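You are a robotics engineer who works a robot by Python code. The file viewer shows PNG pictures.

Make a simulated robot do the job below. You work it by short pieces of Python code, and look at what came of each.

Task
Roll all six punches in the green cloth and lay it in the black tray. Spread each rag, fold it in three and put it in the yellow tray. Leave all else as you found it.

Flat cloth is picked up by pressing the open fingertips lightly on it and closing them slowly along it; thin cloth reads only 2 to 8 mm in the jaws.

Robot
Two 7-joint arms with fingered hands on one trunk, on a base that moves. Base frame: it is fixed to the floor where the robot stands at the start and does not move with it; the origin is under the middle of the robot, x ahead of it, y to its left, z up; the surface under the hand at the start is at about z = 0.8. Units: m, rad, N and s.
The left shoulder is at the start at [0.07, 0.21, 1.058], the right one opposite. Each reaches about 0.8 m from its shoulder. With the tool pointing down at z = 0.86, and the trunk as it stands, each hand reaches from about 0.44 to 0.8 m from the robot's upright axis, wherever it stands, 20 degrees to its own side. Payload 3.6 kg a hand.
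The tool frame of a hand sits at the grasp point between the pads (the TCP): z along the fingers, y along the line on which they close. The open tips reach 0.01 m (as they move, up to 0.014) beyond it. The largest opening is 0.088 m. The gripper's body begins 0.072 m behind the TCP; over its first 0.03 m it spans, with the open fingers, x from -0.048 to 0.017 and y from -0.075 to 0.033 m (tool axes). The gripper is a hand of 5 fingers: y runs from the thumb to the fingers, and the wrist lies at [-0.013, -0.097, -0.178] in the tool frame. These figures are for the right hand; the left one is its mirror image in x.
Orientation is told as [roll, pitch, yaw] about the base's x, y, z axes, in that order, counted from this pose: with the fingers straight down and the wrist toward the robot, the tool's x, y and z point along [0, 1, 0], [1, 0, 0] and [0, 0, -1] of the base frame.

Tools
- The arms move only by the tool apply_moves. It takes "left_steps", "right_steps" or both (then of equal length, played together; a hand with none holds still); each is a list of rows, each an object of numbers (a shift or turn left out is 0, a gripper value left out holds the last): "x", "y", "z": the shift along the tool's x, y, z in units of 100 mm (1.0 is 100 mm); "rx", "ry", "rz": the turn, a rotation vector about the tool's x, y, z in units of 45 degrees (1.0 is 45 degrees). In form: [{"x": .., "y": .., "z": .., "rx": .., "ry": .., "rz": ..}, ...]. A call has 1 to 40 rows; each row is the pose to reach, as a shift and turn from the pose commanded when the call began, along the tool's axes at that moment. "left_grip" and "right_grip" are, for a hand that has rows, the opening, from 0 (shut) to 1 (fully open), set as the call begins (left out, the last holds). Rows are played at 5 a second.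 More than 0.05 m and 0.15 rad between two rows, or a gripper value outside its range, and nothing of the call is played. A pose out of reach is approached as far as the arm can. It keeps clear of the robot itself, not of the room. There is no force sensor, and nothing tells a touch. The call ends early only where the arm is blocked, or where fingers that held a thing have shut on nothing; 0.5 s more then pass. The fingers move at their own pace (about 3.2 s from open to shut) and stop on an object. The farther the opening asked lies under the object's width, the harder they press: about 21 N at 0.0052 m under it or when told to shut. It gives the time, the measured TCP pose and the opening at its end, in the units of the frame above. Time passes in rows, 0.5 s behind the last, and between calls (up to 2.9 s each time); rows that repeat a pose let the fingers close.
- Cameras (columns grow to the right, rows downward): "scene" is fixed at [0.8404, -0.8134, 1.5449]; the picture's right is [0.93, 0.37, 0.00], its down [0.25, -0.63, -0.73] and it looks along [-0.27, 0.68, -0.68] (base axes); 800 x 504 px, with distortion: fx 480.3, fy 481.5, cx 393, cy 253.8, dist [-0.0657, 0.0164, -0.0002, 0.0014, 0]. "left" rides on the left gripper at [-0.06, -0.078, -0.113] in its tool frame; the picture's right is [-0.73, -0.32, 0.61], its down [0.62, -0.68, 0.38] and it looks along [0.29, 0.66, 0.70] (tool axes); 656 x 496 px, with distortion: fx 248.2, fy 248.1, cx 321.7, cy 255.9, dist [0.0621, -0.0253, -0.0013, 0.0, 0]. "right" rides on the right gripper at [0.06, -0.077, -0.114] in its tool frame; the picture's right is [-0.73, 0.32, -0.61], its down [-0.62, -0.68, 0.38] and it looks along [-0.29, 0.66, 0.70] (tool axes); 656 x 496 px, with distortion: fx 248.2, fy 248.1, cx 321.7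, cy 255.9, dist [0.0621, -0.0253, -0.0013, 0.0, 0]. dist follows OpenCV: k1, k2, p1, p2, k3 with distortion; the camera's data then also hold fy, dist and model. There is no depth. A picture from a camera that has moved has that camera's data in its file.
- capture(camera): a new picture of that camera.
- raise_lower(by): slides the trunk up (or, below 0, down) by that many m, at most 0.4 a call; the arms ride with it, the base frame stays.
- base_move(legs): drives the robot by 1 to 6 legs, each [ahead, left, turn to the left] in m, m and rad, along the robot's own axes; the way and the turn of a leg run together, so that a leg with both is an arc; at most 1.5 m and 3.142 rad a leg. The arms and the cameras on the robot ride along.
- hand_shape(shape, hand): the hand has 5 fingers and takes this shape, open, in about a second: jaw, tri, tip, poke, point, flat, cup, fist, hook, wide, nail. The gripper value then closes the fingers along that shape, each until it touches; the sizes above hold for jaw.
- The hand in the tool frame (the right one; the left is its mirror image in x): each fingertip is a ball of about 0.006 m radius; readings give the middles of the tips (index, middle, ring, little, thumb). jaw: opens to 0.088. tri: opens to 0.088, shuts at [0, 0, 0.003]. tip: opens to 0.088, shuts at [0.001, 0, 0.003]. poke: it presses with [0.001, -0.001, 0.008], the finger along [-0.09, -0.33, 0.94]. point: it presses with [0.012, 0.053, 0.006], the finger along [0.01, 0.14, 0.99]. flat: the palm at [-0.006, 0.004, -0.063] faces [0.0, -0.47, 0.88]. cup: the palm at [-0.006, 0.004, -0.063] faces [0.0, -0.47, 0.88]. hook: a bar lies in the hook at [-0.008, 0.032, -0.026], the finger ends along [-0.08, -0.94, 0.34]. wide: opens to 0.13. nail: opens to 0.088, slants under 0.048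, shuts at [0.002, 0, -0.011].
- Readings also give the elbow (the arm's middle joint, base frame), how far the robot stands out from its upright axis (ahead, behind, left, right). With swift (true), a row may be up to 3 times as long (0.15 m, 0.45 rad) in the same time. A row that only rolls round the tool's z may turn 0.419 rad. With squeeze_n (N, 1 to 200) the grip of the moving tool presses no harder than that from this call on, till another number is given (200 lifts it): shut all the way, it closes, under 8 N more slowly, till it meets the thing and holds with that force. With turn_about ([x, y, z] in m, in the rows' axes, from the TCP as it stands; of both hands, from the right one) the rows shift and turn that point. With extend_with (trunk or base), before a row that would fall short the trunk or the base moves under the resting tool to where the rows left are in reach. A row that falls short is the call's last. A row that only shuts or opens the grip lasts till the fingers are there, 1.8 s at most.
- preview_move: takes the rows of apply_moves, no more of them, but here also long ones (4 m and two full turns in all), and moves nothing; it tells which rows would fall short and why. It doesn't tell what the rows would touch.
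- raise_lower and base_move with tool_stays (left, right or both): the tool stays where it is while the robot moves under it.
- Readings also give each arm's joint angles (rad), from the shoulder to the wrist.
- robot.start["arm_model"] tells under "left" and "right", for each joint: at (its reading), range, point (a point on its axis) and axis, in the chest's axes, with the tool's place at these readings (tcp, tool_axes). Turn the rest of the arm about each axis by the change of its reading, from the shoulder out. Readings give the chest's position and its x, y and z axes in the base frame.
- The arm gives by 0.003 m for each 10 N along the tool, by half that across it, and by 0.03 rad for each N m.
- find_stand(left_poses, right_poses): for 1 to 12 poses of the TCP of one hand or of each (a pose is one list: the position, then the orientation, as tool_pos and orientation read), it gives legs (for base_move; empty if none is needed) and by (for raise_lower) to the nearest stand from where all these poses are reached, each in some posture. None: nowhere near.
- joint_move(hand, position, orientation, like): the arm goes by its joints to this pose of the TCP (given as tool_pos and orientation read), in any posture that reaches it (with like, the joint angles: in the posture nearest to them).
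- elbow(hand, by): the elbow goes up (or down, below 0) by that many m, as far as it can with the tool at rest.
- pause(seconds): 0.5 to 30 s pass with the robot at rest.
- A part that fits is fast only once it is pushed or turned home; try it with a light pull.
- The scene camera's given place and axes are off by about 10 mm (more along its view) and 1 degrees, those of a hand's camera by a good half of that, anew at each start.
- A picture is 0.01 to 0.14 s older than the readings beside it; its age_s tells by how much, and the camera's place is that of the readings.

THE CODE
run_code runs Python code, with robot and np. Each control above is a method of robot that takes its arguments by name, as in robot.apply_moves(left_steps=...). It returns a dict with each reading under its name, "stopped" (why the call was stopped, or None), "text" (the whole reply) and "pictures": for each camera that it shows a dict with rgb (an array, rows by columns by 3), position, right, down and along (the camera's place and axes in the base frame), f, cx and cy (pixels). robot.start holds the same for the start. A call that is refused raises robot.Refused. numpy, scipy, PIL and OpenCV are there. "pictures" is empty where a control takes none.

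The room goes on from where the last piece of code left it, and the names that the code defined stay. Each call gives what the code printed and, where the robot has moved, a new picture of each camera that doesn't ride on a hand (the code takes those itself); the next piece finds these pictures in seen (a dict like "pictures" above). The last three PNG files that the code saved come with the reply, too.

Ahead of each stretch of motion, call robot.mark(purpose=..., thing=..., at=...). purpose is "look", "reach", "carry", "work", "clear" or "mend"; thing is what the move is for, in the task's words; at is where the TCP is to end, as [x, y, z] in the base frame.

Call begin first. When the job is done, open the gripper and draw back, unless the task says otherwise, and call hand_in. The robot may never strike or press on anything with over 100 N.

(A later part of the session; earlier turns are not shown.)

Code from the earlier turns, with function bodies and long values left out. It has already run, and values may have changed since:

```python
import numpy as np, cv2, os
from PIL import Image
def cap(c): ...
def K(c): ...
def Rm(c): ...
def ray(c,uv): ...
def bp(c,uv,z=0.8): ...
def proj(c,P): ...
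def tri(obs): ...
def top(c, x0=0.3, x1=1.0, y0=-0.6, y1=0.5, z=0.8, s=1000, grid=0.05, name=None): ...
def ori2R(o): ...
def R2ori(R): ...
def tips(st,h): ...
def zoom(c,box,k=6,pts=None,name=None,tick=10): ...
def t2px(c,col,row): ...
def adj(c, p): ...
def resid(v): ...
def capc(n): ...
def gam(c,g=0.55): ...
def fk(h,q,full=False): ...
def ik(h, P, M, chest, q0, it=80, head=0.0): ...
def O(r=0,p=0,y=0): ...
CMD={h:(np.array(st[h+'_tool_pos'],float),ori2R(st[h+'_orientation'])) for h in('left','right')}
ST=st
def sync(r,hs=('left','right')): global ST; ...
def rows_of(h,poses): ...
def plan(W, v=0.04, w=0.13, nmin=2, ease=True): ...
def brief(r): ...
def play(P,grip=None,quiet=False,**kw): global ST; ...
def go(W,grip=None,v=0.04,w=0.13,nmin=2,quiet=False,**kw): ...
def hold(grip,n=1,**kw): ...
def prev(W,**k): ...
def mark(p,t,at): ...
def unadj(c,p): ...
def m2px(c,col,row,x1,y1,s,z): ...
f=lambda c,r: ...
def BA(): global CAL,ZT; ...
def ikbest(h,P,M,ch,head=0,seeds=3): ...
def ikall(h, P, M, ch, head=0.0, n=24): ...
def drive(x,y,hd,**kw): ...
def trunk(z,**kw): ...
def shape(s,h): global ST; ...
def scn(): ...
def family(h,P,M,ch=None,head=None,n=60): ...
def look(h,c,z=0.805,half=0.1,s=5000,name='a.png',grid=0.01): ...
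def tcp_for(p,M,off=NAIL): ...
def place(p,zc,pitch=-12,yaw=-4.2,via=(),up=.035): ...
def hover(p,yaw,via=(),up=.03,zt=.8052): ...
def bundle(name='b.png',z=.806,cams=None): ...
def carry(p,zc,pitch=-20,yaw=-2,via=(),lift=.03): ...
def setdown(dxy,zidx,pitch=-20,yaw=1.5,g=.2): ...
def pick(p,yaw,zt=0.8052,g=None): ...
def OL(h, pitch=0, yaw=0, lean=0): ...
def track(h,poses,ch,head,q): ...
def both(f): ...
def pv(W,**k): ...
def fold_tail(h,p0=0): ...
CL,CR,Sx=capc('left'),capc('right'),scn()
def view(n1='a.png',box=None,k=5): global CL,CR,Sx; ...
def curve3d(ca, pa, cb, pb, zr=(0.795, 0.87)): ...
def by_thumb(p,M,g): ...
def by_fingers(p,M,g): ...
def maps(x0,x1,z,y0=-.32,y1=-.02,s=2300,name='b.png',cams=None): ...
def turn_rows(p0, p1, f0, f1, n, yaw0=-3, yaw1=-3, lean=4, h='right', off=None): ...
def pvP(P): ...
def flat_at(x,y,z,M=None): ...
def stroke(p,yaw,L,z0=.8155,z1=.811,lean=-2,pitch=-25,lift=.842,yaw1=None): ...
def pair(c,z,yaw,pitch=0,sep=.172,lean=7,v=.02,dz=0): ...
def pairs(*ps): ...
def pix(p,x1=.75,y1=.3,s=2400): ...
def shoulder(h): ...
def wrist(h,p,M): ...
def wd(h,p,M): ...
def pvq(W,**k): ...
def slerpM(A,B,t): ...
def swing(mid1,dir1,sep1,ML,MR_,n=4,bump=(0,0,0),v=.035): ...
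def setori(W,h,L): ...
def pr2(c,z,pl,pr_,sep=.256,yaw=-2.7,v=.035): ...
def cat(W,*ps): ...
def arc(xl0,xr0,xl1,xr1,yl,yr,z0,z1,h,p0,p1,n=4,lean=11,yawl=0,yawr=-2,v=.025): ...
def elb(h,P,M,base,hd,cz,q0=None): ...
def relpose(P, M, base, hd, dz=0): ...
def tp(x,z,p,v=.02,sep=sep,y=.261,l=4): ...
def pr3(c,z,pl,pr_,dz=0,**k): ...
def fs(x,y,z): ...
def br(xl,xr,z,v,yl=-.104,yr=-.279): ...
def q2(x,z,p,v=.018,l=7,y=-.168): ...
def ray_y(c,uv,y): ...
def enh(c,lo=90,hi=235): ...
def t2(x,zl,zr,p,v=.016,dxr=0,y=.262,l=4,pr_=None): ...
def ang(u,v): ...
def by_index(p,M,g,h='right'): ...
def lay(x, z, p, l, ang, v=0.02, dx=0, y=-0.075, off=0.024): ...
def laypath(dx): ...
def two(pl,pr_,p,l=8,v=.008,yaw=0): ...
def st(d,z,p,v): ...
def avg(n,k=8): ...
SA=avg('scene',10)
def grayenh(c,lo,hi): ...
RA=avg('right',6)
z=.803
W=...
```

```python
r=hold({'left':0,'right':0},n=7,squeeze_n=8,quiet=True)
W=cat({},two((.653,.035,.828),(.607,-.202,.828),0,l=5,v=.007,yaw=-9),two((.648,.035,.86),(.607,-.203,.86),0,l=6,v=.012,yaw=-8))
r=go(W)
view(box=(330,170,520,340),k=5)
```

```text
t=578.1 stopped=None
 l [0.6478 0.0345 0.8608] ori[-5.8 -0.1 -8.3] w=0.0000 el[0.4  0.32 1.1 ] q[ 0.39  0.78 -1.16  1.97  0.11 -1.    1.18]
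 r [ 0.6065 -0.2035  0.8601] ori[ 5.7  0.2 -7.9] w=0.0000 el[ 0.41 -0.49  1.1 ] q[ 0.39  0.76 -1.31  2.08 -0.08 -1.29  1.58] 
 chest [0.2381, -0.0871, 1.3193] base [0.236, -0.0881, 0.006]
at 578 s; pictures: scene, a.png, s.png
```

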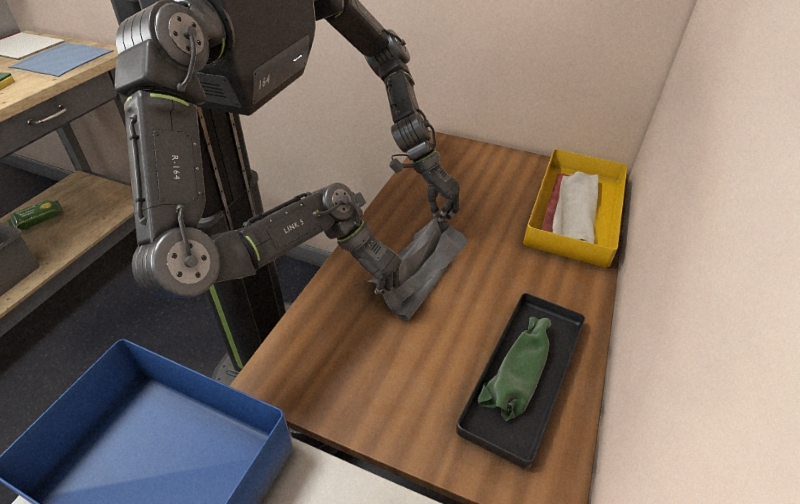

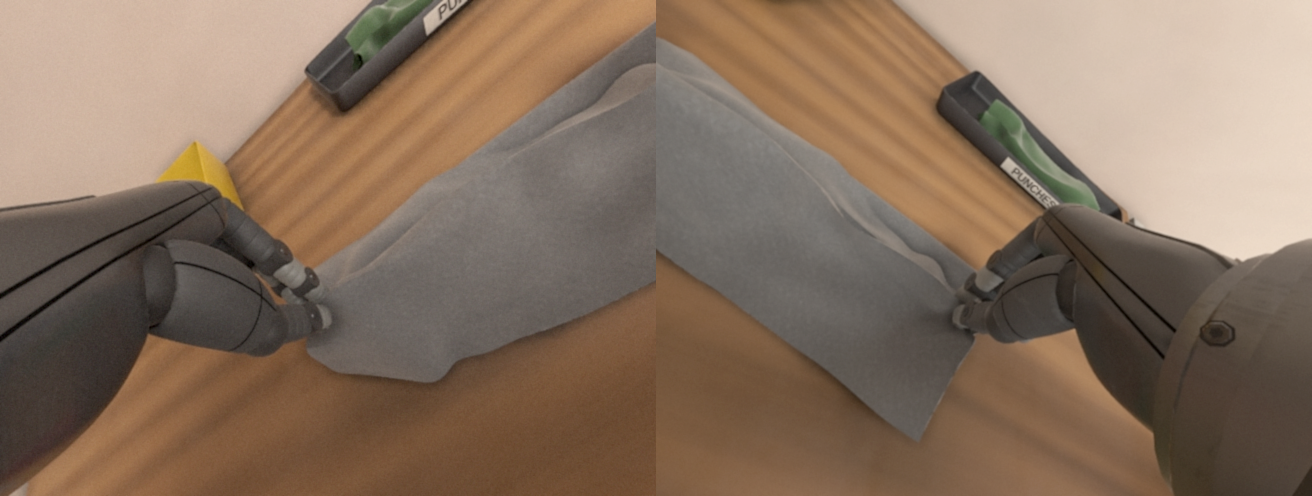

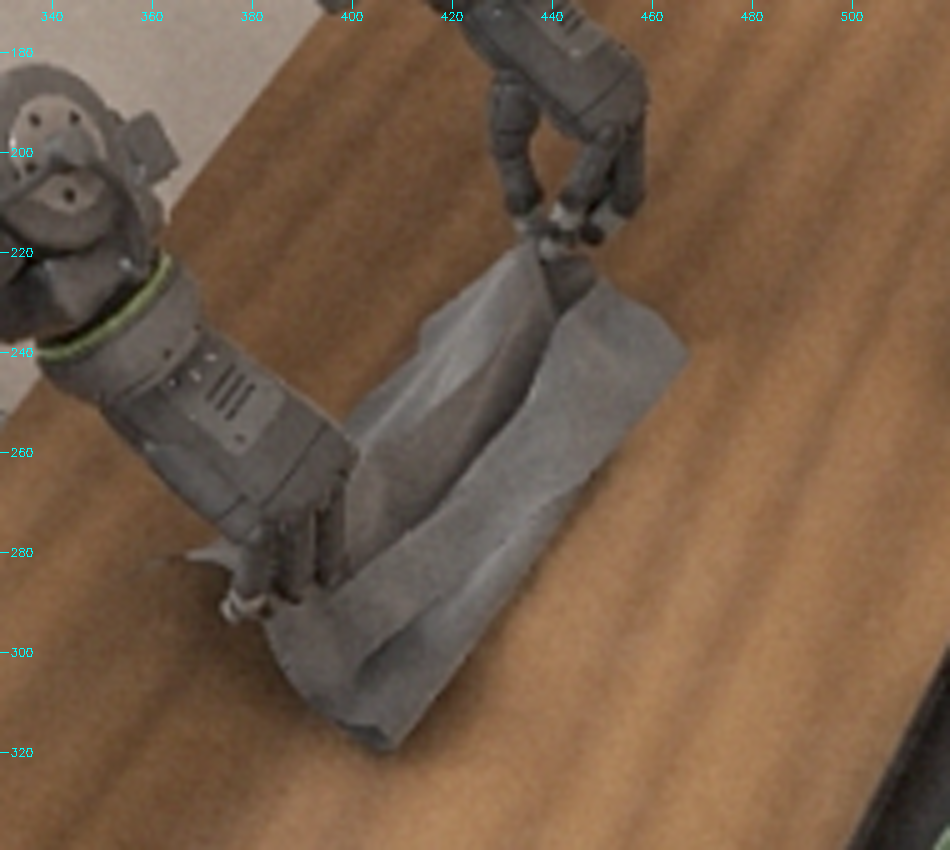

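```python
SEP=.2435
def q3(x,z,p,l,v=.02,y=-.084,yaw=-2.5,sep=None): return pr2((x,y),z,(p,yaw,l),(p,yaw,l),sep=sep or SEP,yaw=yaw,v=v)
W=cat({},q3(.618,.93,2,10,.018,yaw=-6),q3(.595,1.01,6,18,.018))
print(pvq(W),[round(float(wd(h,*W[h][-1][:2])),3) for h in W])
Wt=cat(W,q3(.61,.988,4,16),q3(.655,.968,0,13),q3(.715,.91,-10,9),q3(.765,.845,-20,6),q3(.775,.82,-20,6));print(pvq(Wt))
```

```text
(True, 10, 'every row is in reach') [0.258, 0.244]
(True, 24, 'every row is in reach')
at 578 s; pictures: scene
```

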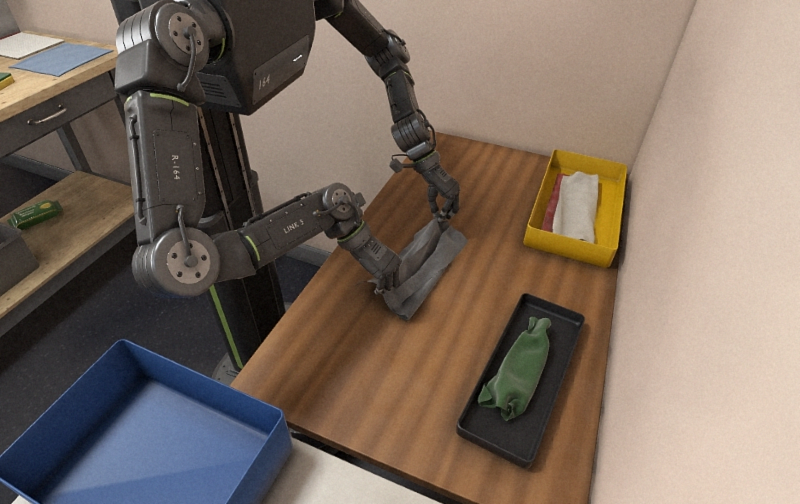

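```python
mark('work','grey rag',W['left'][-1][0])
r=go(W)
view(box=(340,120,500,320),k=5)
```

```text
t=580.7 stopped=None
 l [0.5997 0.037  1.0107] ori[-18.    5.9  -2.5] w=0.0000 el[0.4  0.37 1.16] q[ 0.46  1.02 -0.96  2.46  0.52 -1.24  1.34]
 r [ 0.5899 -0.2058  1.01  ] ori[18.2  5.9 -2.3] w=0.0000 el[ 0.41 -0.55  1.17] q[ 0.53  1.02 -1.09  2.51  0.43 -1.31  1.52] 
 chest [0.2379, -0.0872, 1.3191] base [0.236, -0.0881, 0.006]
at 581 s; pictures: scene, a.png, s.png
```

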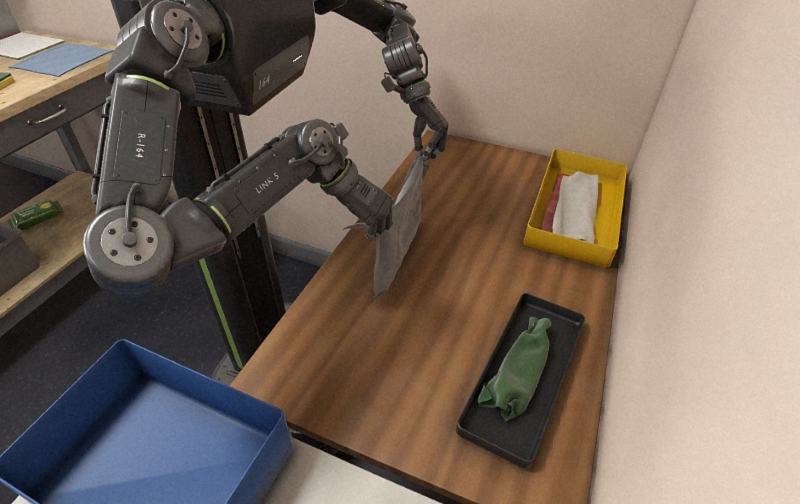

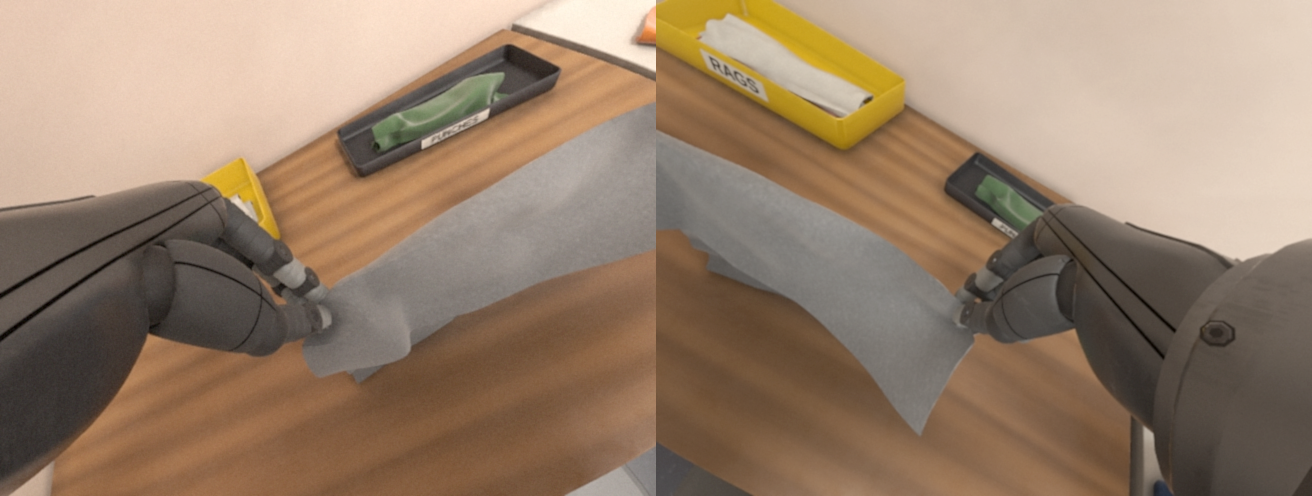

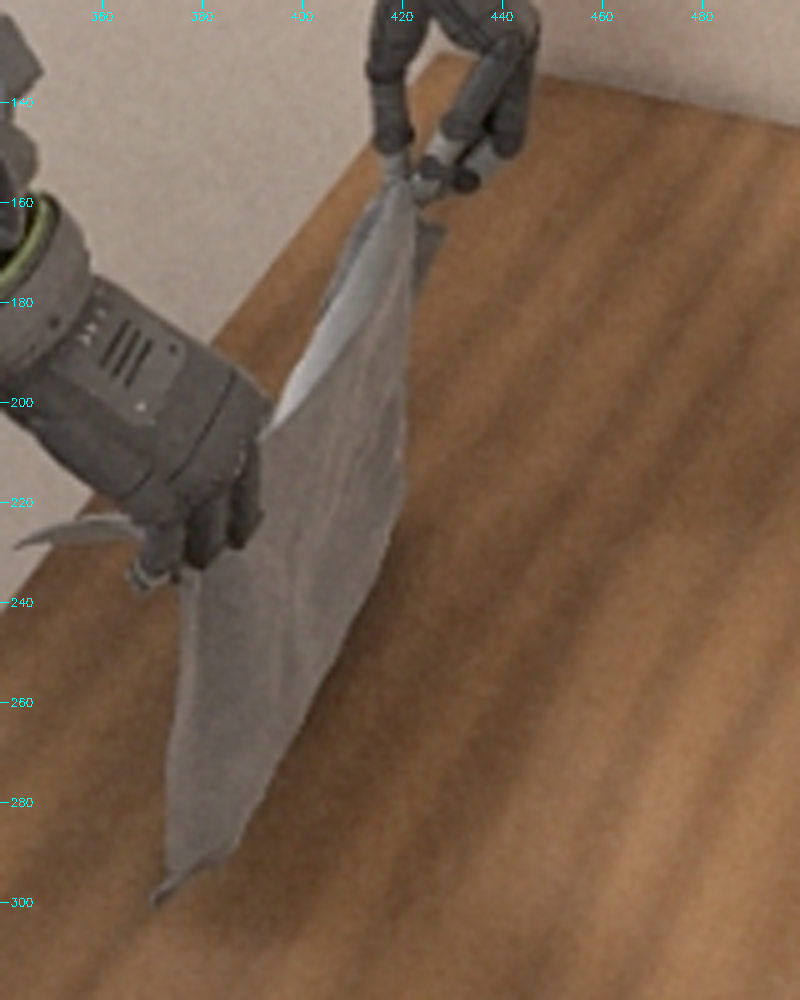

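```python
view(box=(385,140,450,240),k=9)
a=zoom(enh(CL,60,190),(280,250,480,400),4,tick=20);b=zoom(enh(CR,50,180),(0,150,200,300),4,tick=20)
Image.fromarray(np.hstack([a,b])).save('b.png')
PL=CMD['left'][0];o=np.array(CL['position'])
for uv in[(315,376),(303,348),(405,355),(358,383)]:
    d=ray(CL,uv)[0]
    print(uv,[((o+t*d).round(3).tolist(),round(np.linalg.norm(o+t*d-PL),3),proj(Sx,o+t*d)[0].round(0).tolist()) for t in(.15,.17,.19,.21,.23)])
print('C',tri([(CL,(358,383)),(CR,(52,269))]))
print('A',tri([(Sx,(342,229)),(CR,(264,436))]))
```

```text
(315, 376) [([0.573, 0.057, 0.988], np.float64(0.04), [414.0, 157.0]), ([0.578, 0.062, 0.969], np.float64(0.053), [416.0, 164.0]), ([0.582, 0.068, 0.95], np.float64(0.069), [418.0, 170.0]), ([0.586, 0.073, 0.932], np.float64(0.087), [420.0, 176.0]), ([0.591, 0.078, 0.913], np.float64(0.106), [423.0, 182.0])]
(303, 348) [([0.588, 0.056, 0.992], np.float64(0.029), [420.0, 157.0]), ([0.595, 0.062, 0.974], np.float64(0.044), [423.0, 163.0]), ([0.601, 0.067, 0.956], np.float64(0.062), [426.0, 170.0]), ([0.607, 0.072, 0.938], np.float64(0.081), [429.0, 176.0]), ([0.614, 0.077, 0.919], np.float64(0.1), [432.0, 182.0])]
(405, 355) [([0.561, 0.01, 0.981], np.float64(0.056), [401.0, 170.0]), ([0.564, 0.009, 0.961], np.float64(0.068), [402.0, 178.0]), ([0.567, 0.008, 0.941], np.float64(0.082), [403.0, 186.0]), ([0.57, 0.007, 0.921], np.float64(0.099), [404.0, 194.0]), ([0.572, 0.006, 0.901], np.float64(0.117), [405.0, 202.0])]
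(358, 383) [([0.561, 0.039, 0.982], np.float64(0.048), [406.0, 163.0]), ([0.564, 0.042, 0.962], np.float64(0.06), [407.0, 170.0]), ([0.566, 0.044, 0.943], np.float64(0.076), [408.0, 177.0]), ([0.569, 0.047, 0.923], np.float64(0.093), [409.0, 184.0]), ([0.572, 0.05, 0.903], np.float64(0.111), [411.0, 190.0])]
C (array([0.5857, 0.0653, 0.7992]), [array([0.2, 0.5]), array([ 0.4, -0.4])])
A (array([ 0.523 , -0.2109,  0.9766]), [array([-0.1,  0. ]), array([ 0. , -0.5])])
at 583 s; pictures: a.png, s.png, b.png
```

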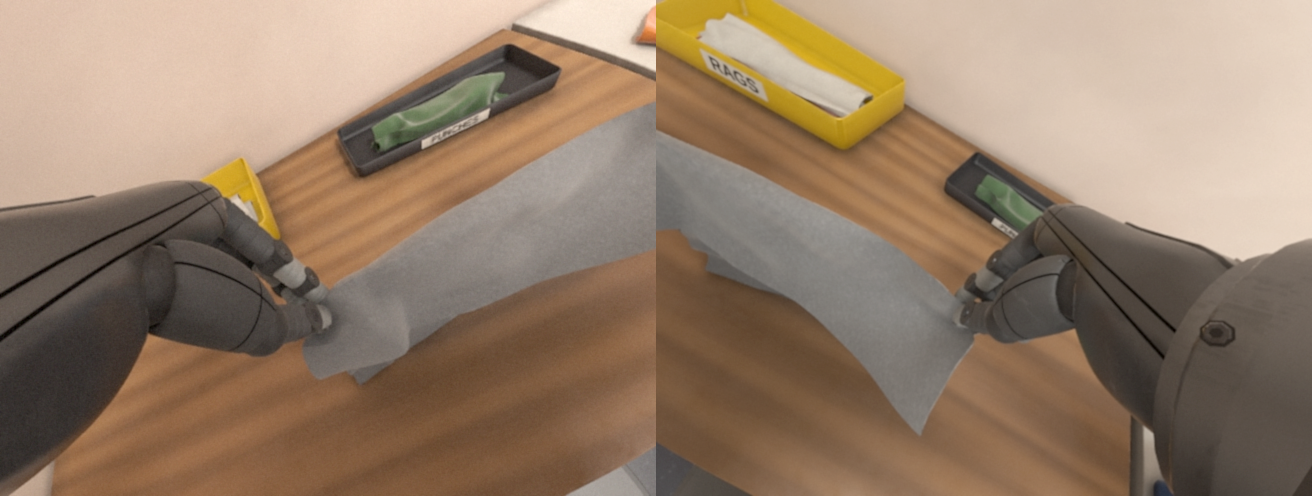

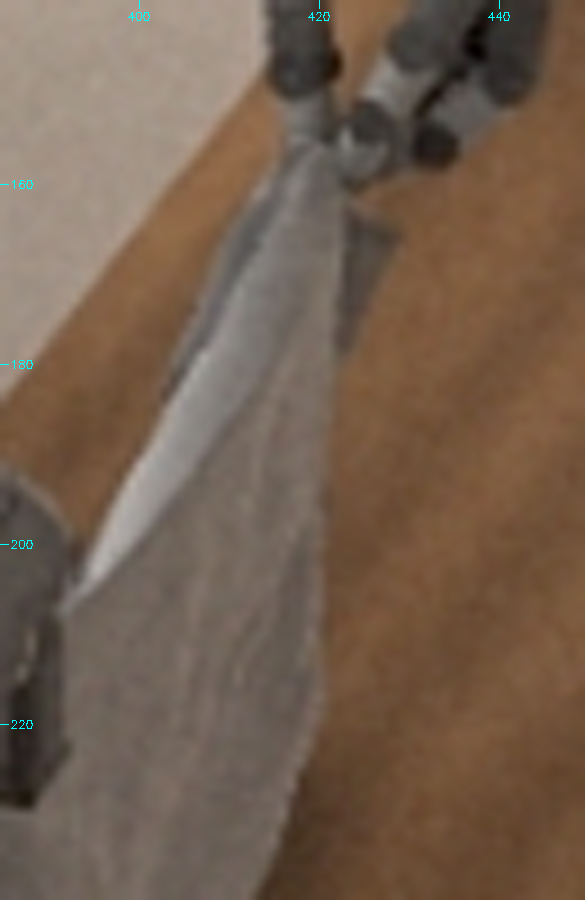

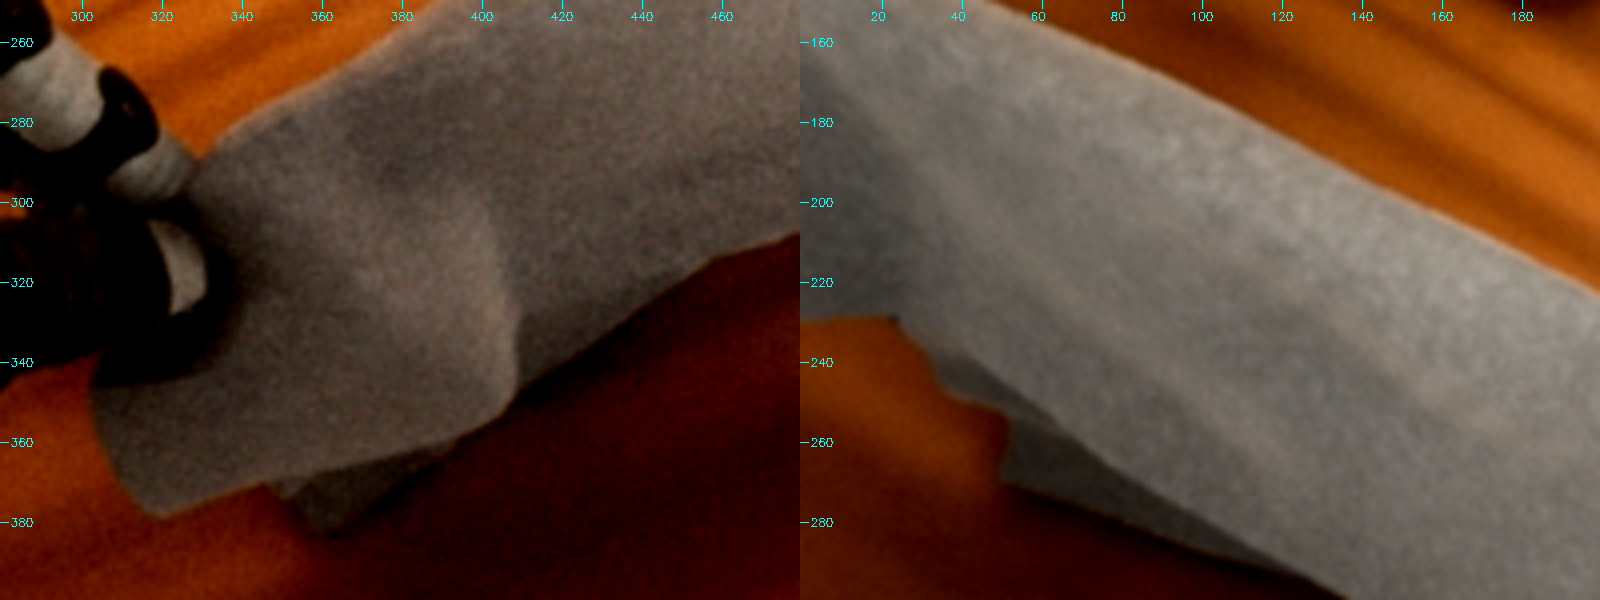

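```python
W=cat({},q3(.635,1.0,4,16,.011),q3(.68,.968,0,13,.016),q3(.735,.908,-8,9,.02),q3(.772,.858,-14,6,.016),q3(.787,.830,-16,5,.012))
print(pvq(W))
for p in(20,28,35): print(p,pvq(cat(W,q3(.70,.89,10,6),q3(.765,.825,p,6))))
r=go(W)
view(box=(350,190,530,350),k=5)
```

```text
(True, 19, 'every row is in reach')
20 (True, 29, 'every row is in reach')
28 (True, 29, 'every row is in reach')
35 (True, 29, 'every row is in reach')
t=587.2 stopped=None
 l [0.7922 0.0374 0.8302] ori[ -5.1 -16.1  -2.5] w=0.0000 el[0.44 0.25 1.08] q[ 0.46  0.52 -1.05  1.43 -0.21 -0.68  1.29]
 r [ 0.7818 -0.2064  0.8298] ori[  5.1 -16.2  -2.5] w=0.0000 el[ 0.46 -0.43  1.08] q[ 0.54  0.54 -1.22  1.47 -0.27 -0.82  1.52] 
 chest [0.239, -0.0872, 1.319] base [0.236, -0.0881, 0.006]
at 587 s; pictures: scene, a.png, s.png
```

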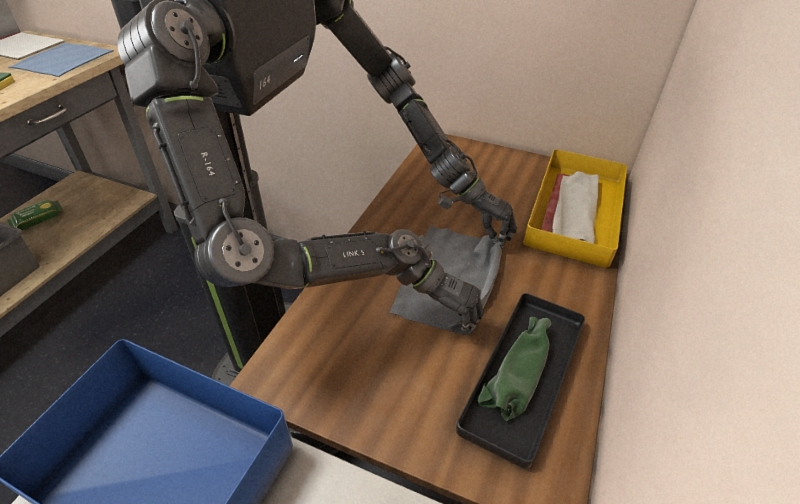

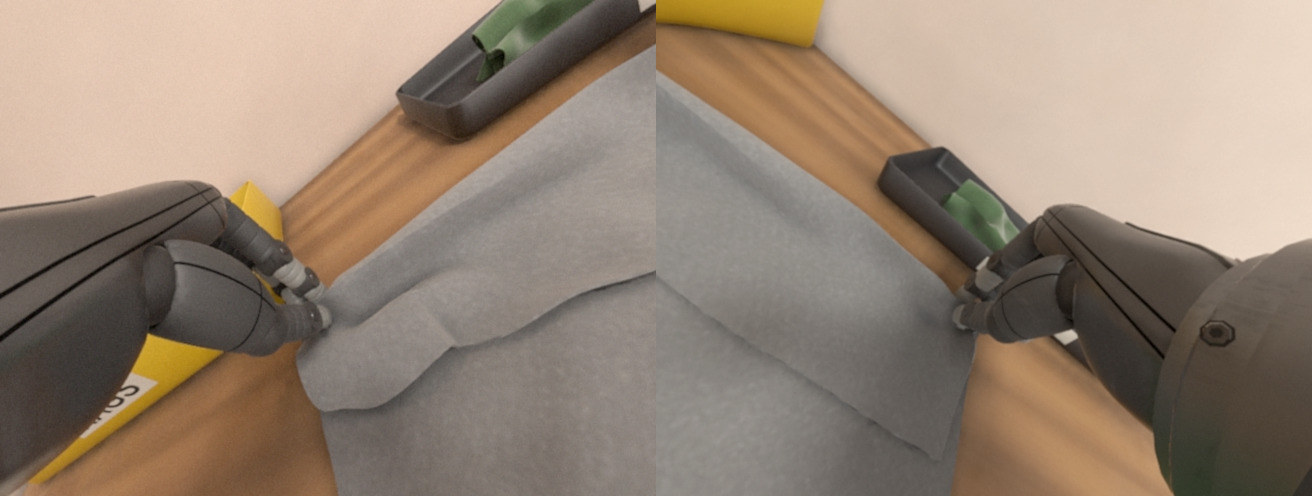

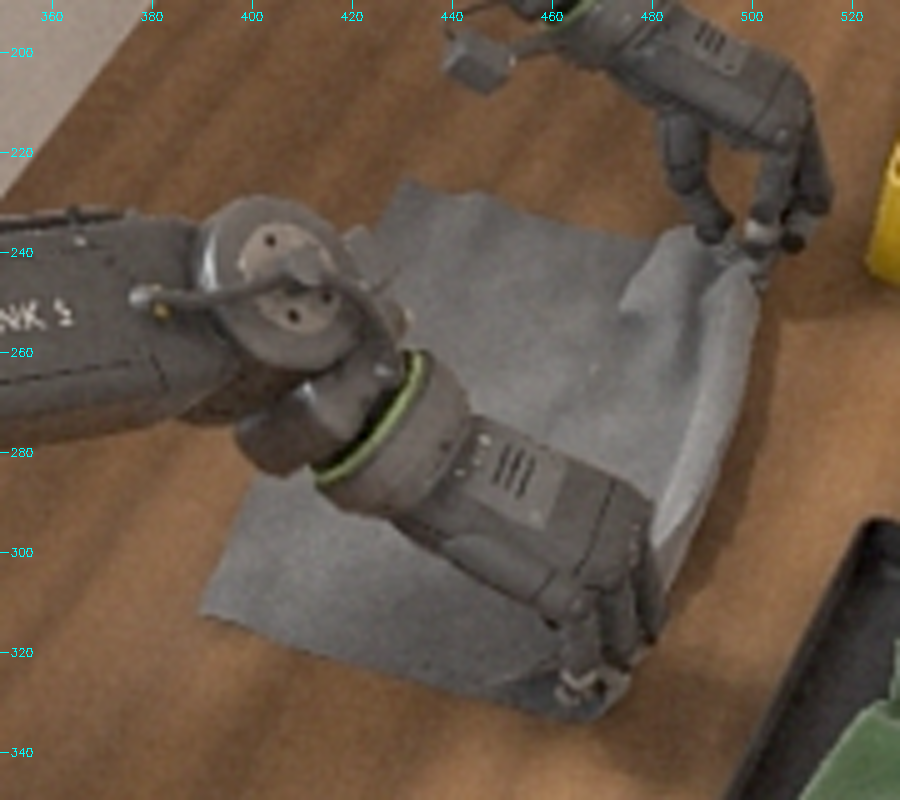

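```python
view(box=(455,220,520,290),k=12)
zoom(enh(CL,60,190),(280,250,500,430),5,tick=20,name='b.png')
print(curve3d(Sx,[(474,252),(476,247),(479,242),(484,236),(488,235)],CL,[(470,344),(452,347),(415,385),(375,405),(345,410),(325,410),(305,395),(297,360)],zr=(.798,.85)).round(3))
print([bp(CL,uv,.807).round(3).tolist() for uv in[(325,410),(375,405),(452,347),(520,325),(575,295),(655,272)]])
print([bp(CR,uv,.807).round(3).tolist() for uv in[(280,460),(200,412),(100,345),(0,277)]])
print('near',bp(Sx,(430.5,225),.803).round(3),bp(Sx,(389,311.5),.803).round(3))
```

```text
[[0.745 0.    0.809 0.096]
 [0.745 0.024 0.804 0.327]
 [0.748 0.042 0.806 0.106]
 [0.755 0.057 0.815 0.308]
 [0.764 0.06  0.818 0.219]]
[[0.754, 0.058, 0.807], [0.744, 0.034, 0.807], [0.748, -0.005, 0.807], [0.742, -0.028, 0.807], [0.741, -0.047, 0.807], [0.735, -0.065, 0.807]]
[[0.714, -0.218, 0.807], [0.718, -0.177, 0.807], [0.724, -0.132, 0.807], [0.73, -0.092, 0.807]]
near [0.622 0.064 0.803] [ 0.624 -0.229  0.803]
at 587 s; pictures: a.png, s.png, b.png
```

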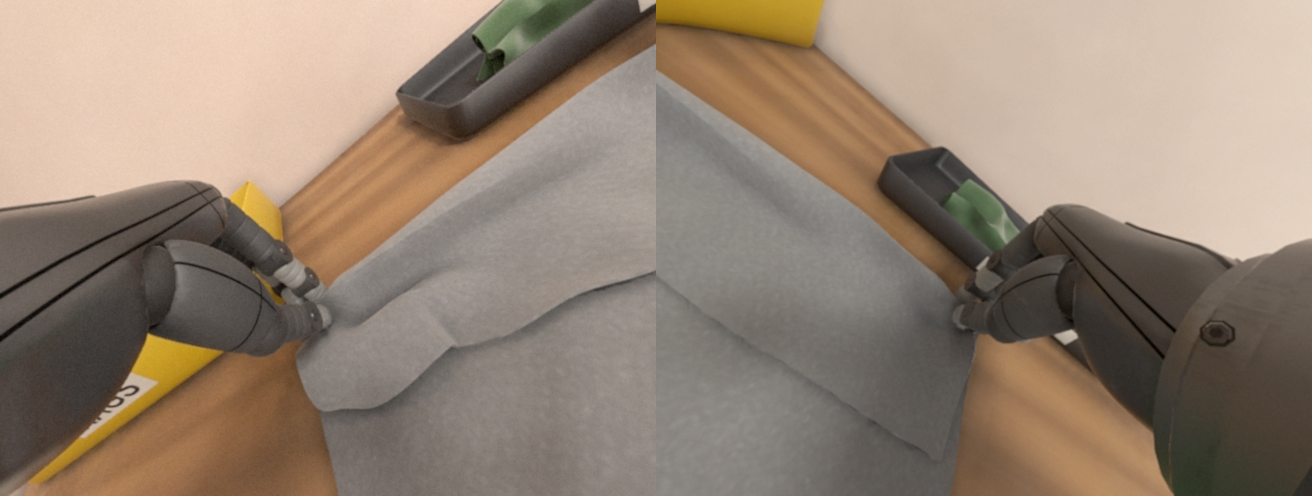

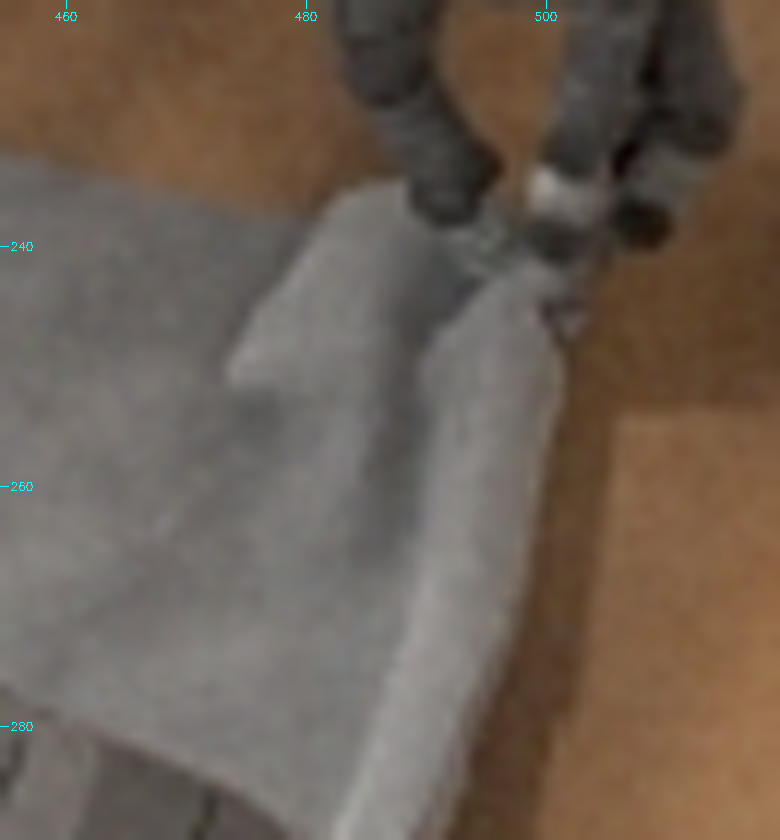

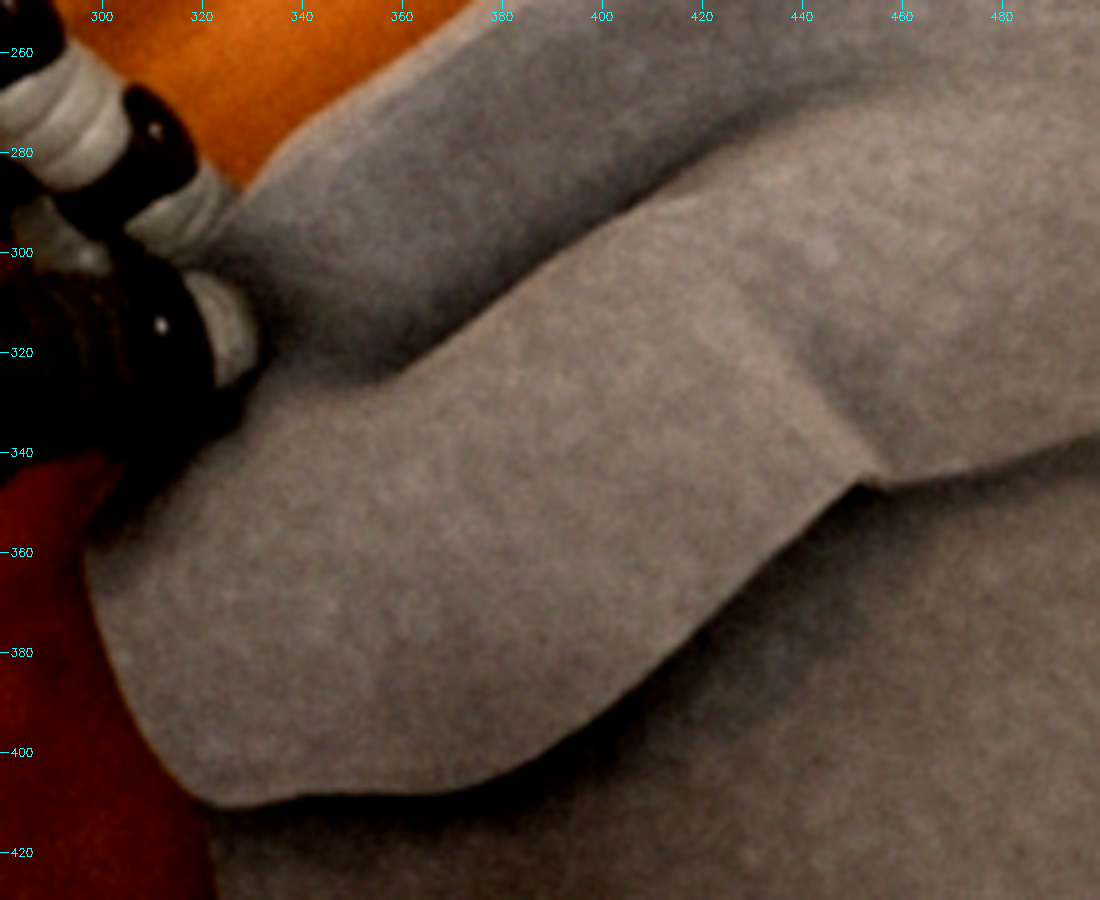

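```python
W=cat({},q3(.778,.858,-16,6,.011,yaw=-2),q3(.75,.879,-18,6,.012,yaw=-1.5),q3(.714,.886,-24,6,.012,yaw=-1),q3(.678,.872,-31,6,.012,yaw=-.5),q3(.653,.846,-35,6,.011,yaw=0),q3(.645,.826,-33,6,.009,yaw=0))
print(pvq(W))
mark('work','grey rag',W['left'][-1][0])
r=go(W)
view(box=(350,190,530,350),k=5)
```

```text
(True, 19, 'every row is in reach')
t=591.4 stopped=None
 l [0.6447 0.037  0.8264] ori[ -5.9 -33.   -0.1] w=0.0000 el[0.31 0.28 1.05] q[-0.03  0.61 -1.    1.73 -1.13 -0.83  1.87]
 r [ 0.6452 -0.2062  0.8257] ori[  6.  -33.1   0. ] w=0.0000 el[ 0.36 -0.47  1.07] q[ 0.17  0.67 -1.28  1.72 -1.05 -0.99  1.97] 
 chest [0.2374, -0.0872, 1.3194] base [0.236, -0.0881, 0.006]
at 592 s; pictures: scene, a.png, s.png
```

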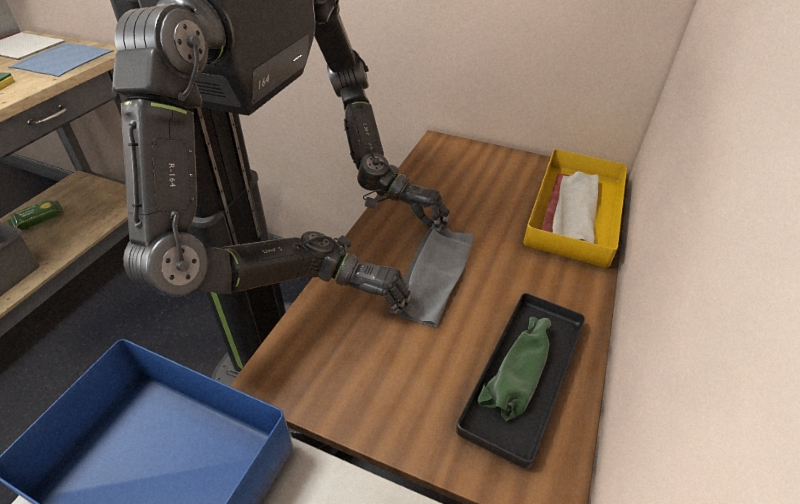

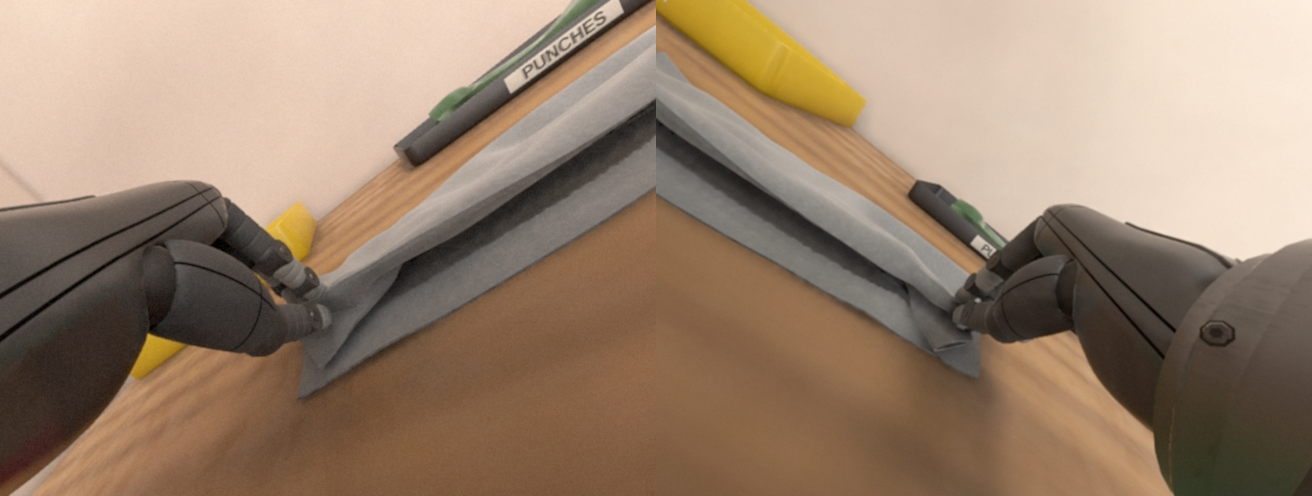

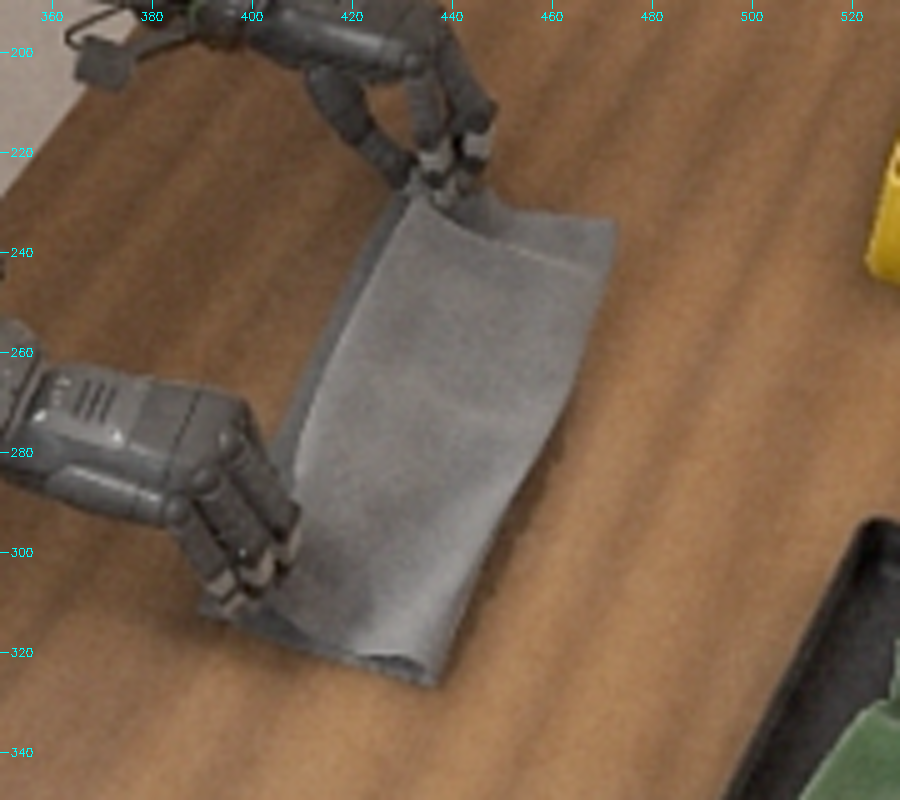

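```python
W=cat({},q3(.643,.824,-28,6,.002,yaw=0),q3(.640,.832,-12,5,.004,yaw=0),q3(.642,.85,0,4,.008,yaw=0))
mark('reach','grey rag',[.645,.03,.81])
r=go(W,w=.1,grip={'left':.36,'right':.36})
view(box=(370,200,490,340),k=7)
a=zoom(enh(CL,50,190),(260,220,480,420),3,tick=20);b=zoom(enh(CR,50,180),(170,220,390,420),3,tick=20)
Image.fromarray(np.hstack([a,b])).save('b.png')
```

```text
t=593.7 stopped=None
 l [0.642  0.0373 0.8505] ori[-4.1  0.  -0.1] w=0.0313 el[0.38 0.3  1.08] q[ 0.24  0.69 -1.01  1.96 -0.01 -1.12  1.2 ]
 r [ 0.6416 -0.2067  0.8501] ori[4.  0.1 0. ] w=0.0322 el[ 0.42 -0.48  1.1 ] q[ 0.43  0.74 -1.25  1.96  0.01 -1.14  1.38] 
 chest [0.238, -0.0873, 1.3184] base [0.236, -0.0881, 0.006]
at 594 s; pictures: scene, a.png, s.png, b.png
```

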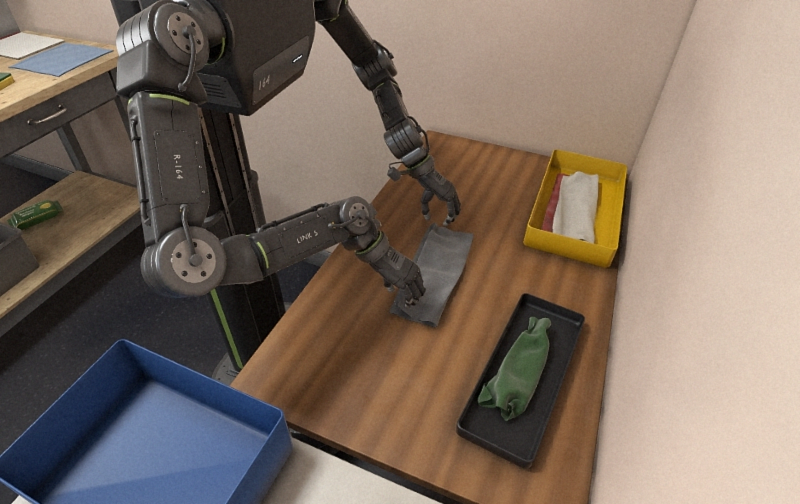

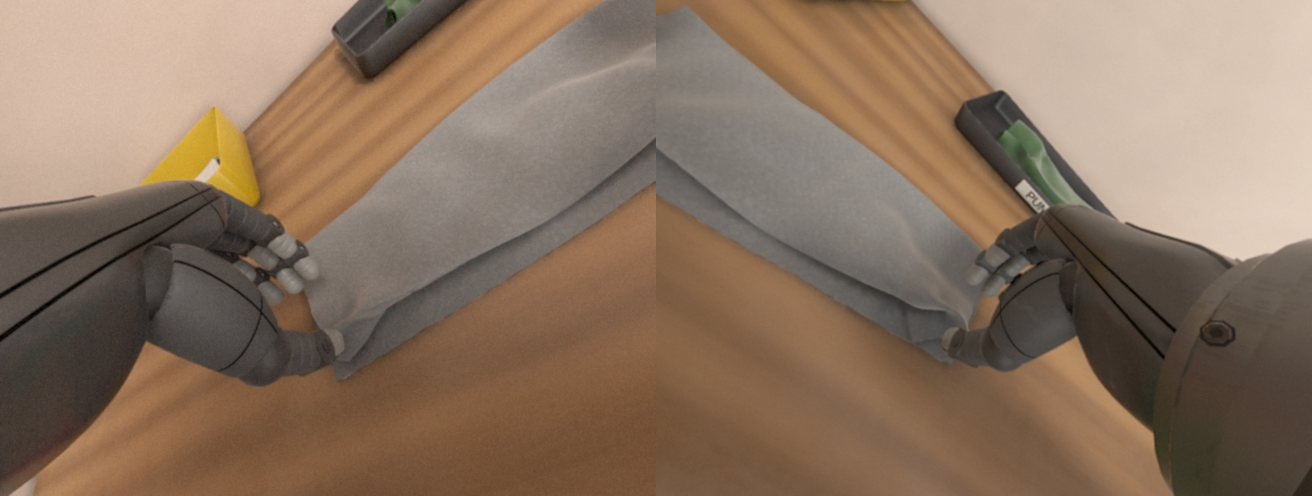

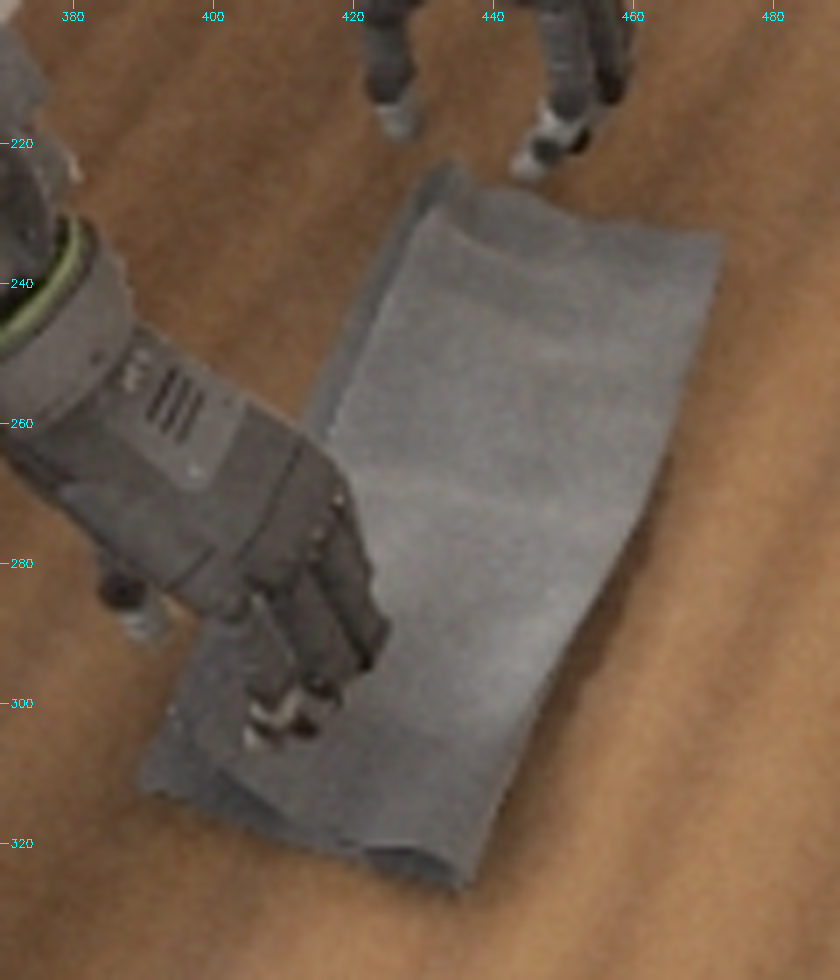

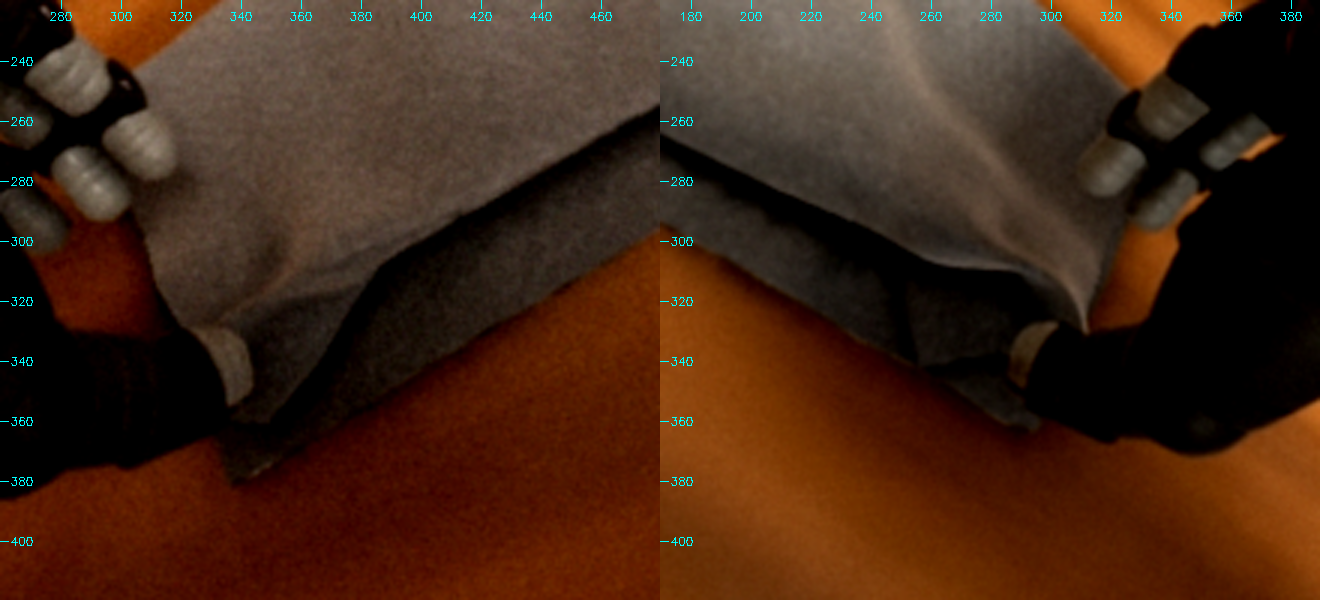

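```python
print('L edge',[bp(CL,uv,.803).round(3).tolist() for uv in[(337,381),(380,357),(440,323),(520,272),(655,185)]])
print('L crease',[bp(CL,uv,.812).round(3).tolist() for uv in[(387,308),(440,277),(480,254),(560,215),(655,140)]])
print('L bit',[bp(CL,uv,.807).round(3).tolist() for uv in[(350,360),(370,337),(387,308)]])
print('R edge',[bp(CR,uv,.803).round(3).tolist() for uv in[(294,363),(250,342),(200,312),(100,255),(0,197)]])
print('R crease',[bp(CR,uv,.812).round(3).tolist() for uv in[(311,328),(290,311),(255,306),(200,280),(120,240),(0,147)]])
print('R bit',[bp(CR,uv,.807).round(3).tolist() for uv in[(250,312),(256,341),(285,338)]])
print('hinge',[bp(Sx,uv,.808).round(3).tolist() for uv in[(473,233),(462,270),(446,300),(436,326)]])
print(curve3d(Sx,[(430,232),(425,243),(420,254),(417,262)],CL,[(340,325),(360,315),(387,305),(440,275),(480,252),(560,213),(655,138)],zr=(.8,.84)).round(3))
RA=avg('right',6);LA=avg('left',6)
a=zoom(grayenh(LA,35,130),(280,260,440,400),5,tick=20);b=zoom(grayenh(RA,30,125),(190,250,350,390),5,tick=20)
Image.fromarray(np.hstack([a,b])).save('b.png')
```

```text
L edge [[0.617, 0.064, 0.803], [0.616, 0.032, 0.803], [0.615, -0.007, 0.803], [0.616, -0.053, 0.803], [0.617, -0.118, 0.803]]
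L crease [[0.634, 0.011, 0.812], [0.632, -0.023, 0.812], [0.631, -0.045, 0.812], [0.626, -0.081, 0.812], [0.63, -0.13, 0.812]]
L bit [[0.622, 0.048, 0.807], [0.627, 0.03, 0.807], [0.636, 0.012, 0.807]]
R edge [[0.623, -0.229, 0.803], [0.619, -0.193, 0.803], [0.619, -0.156, 0.803], [0.617, -0.095, 0.803], [0.615, -0.045, 0.803]]
R crease [[0.648, -0.227, 0.812], [0.649, -0.206, 0.812], [0.638, -0.182, 0.812], [0.632, -0.144, 0.812], [0.626, -0.098, 0.812], [0.633, -0.028, 0.812]]
R bit [[0.634, -0.182, 0.807], [0.62, -0.196, 0.807], [0.632, -0.213, 0.807]]
hinge [[0.727, 0.066, 0.808], [0.734, -0.065, 0.808], [0.725, -0.162, 0.808], [0.725, -0.234, 0.808]]
[[ 0.634  0.018  0.821  0.24 ]
 [ 0.632 -0.016  0.814  0.305]
 [ 0.632 -0.051  0.81   0.638]
 [ 0.632 -0.072  0.803  0.349]]
at 594 s; pictures: b.png
```

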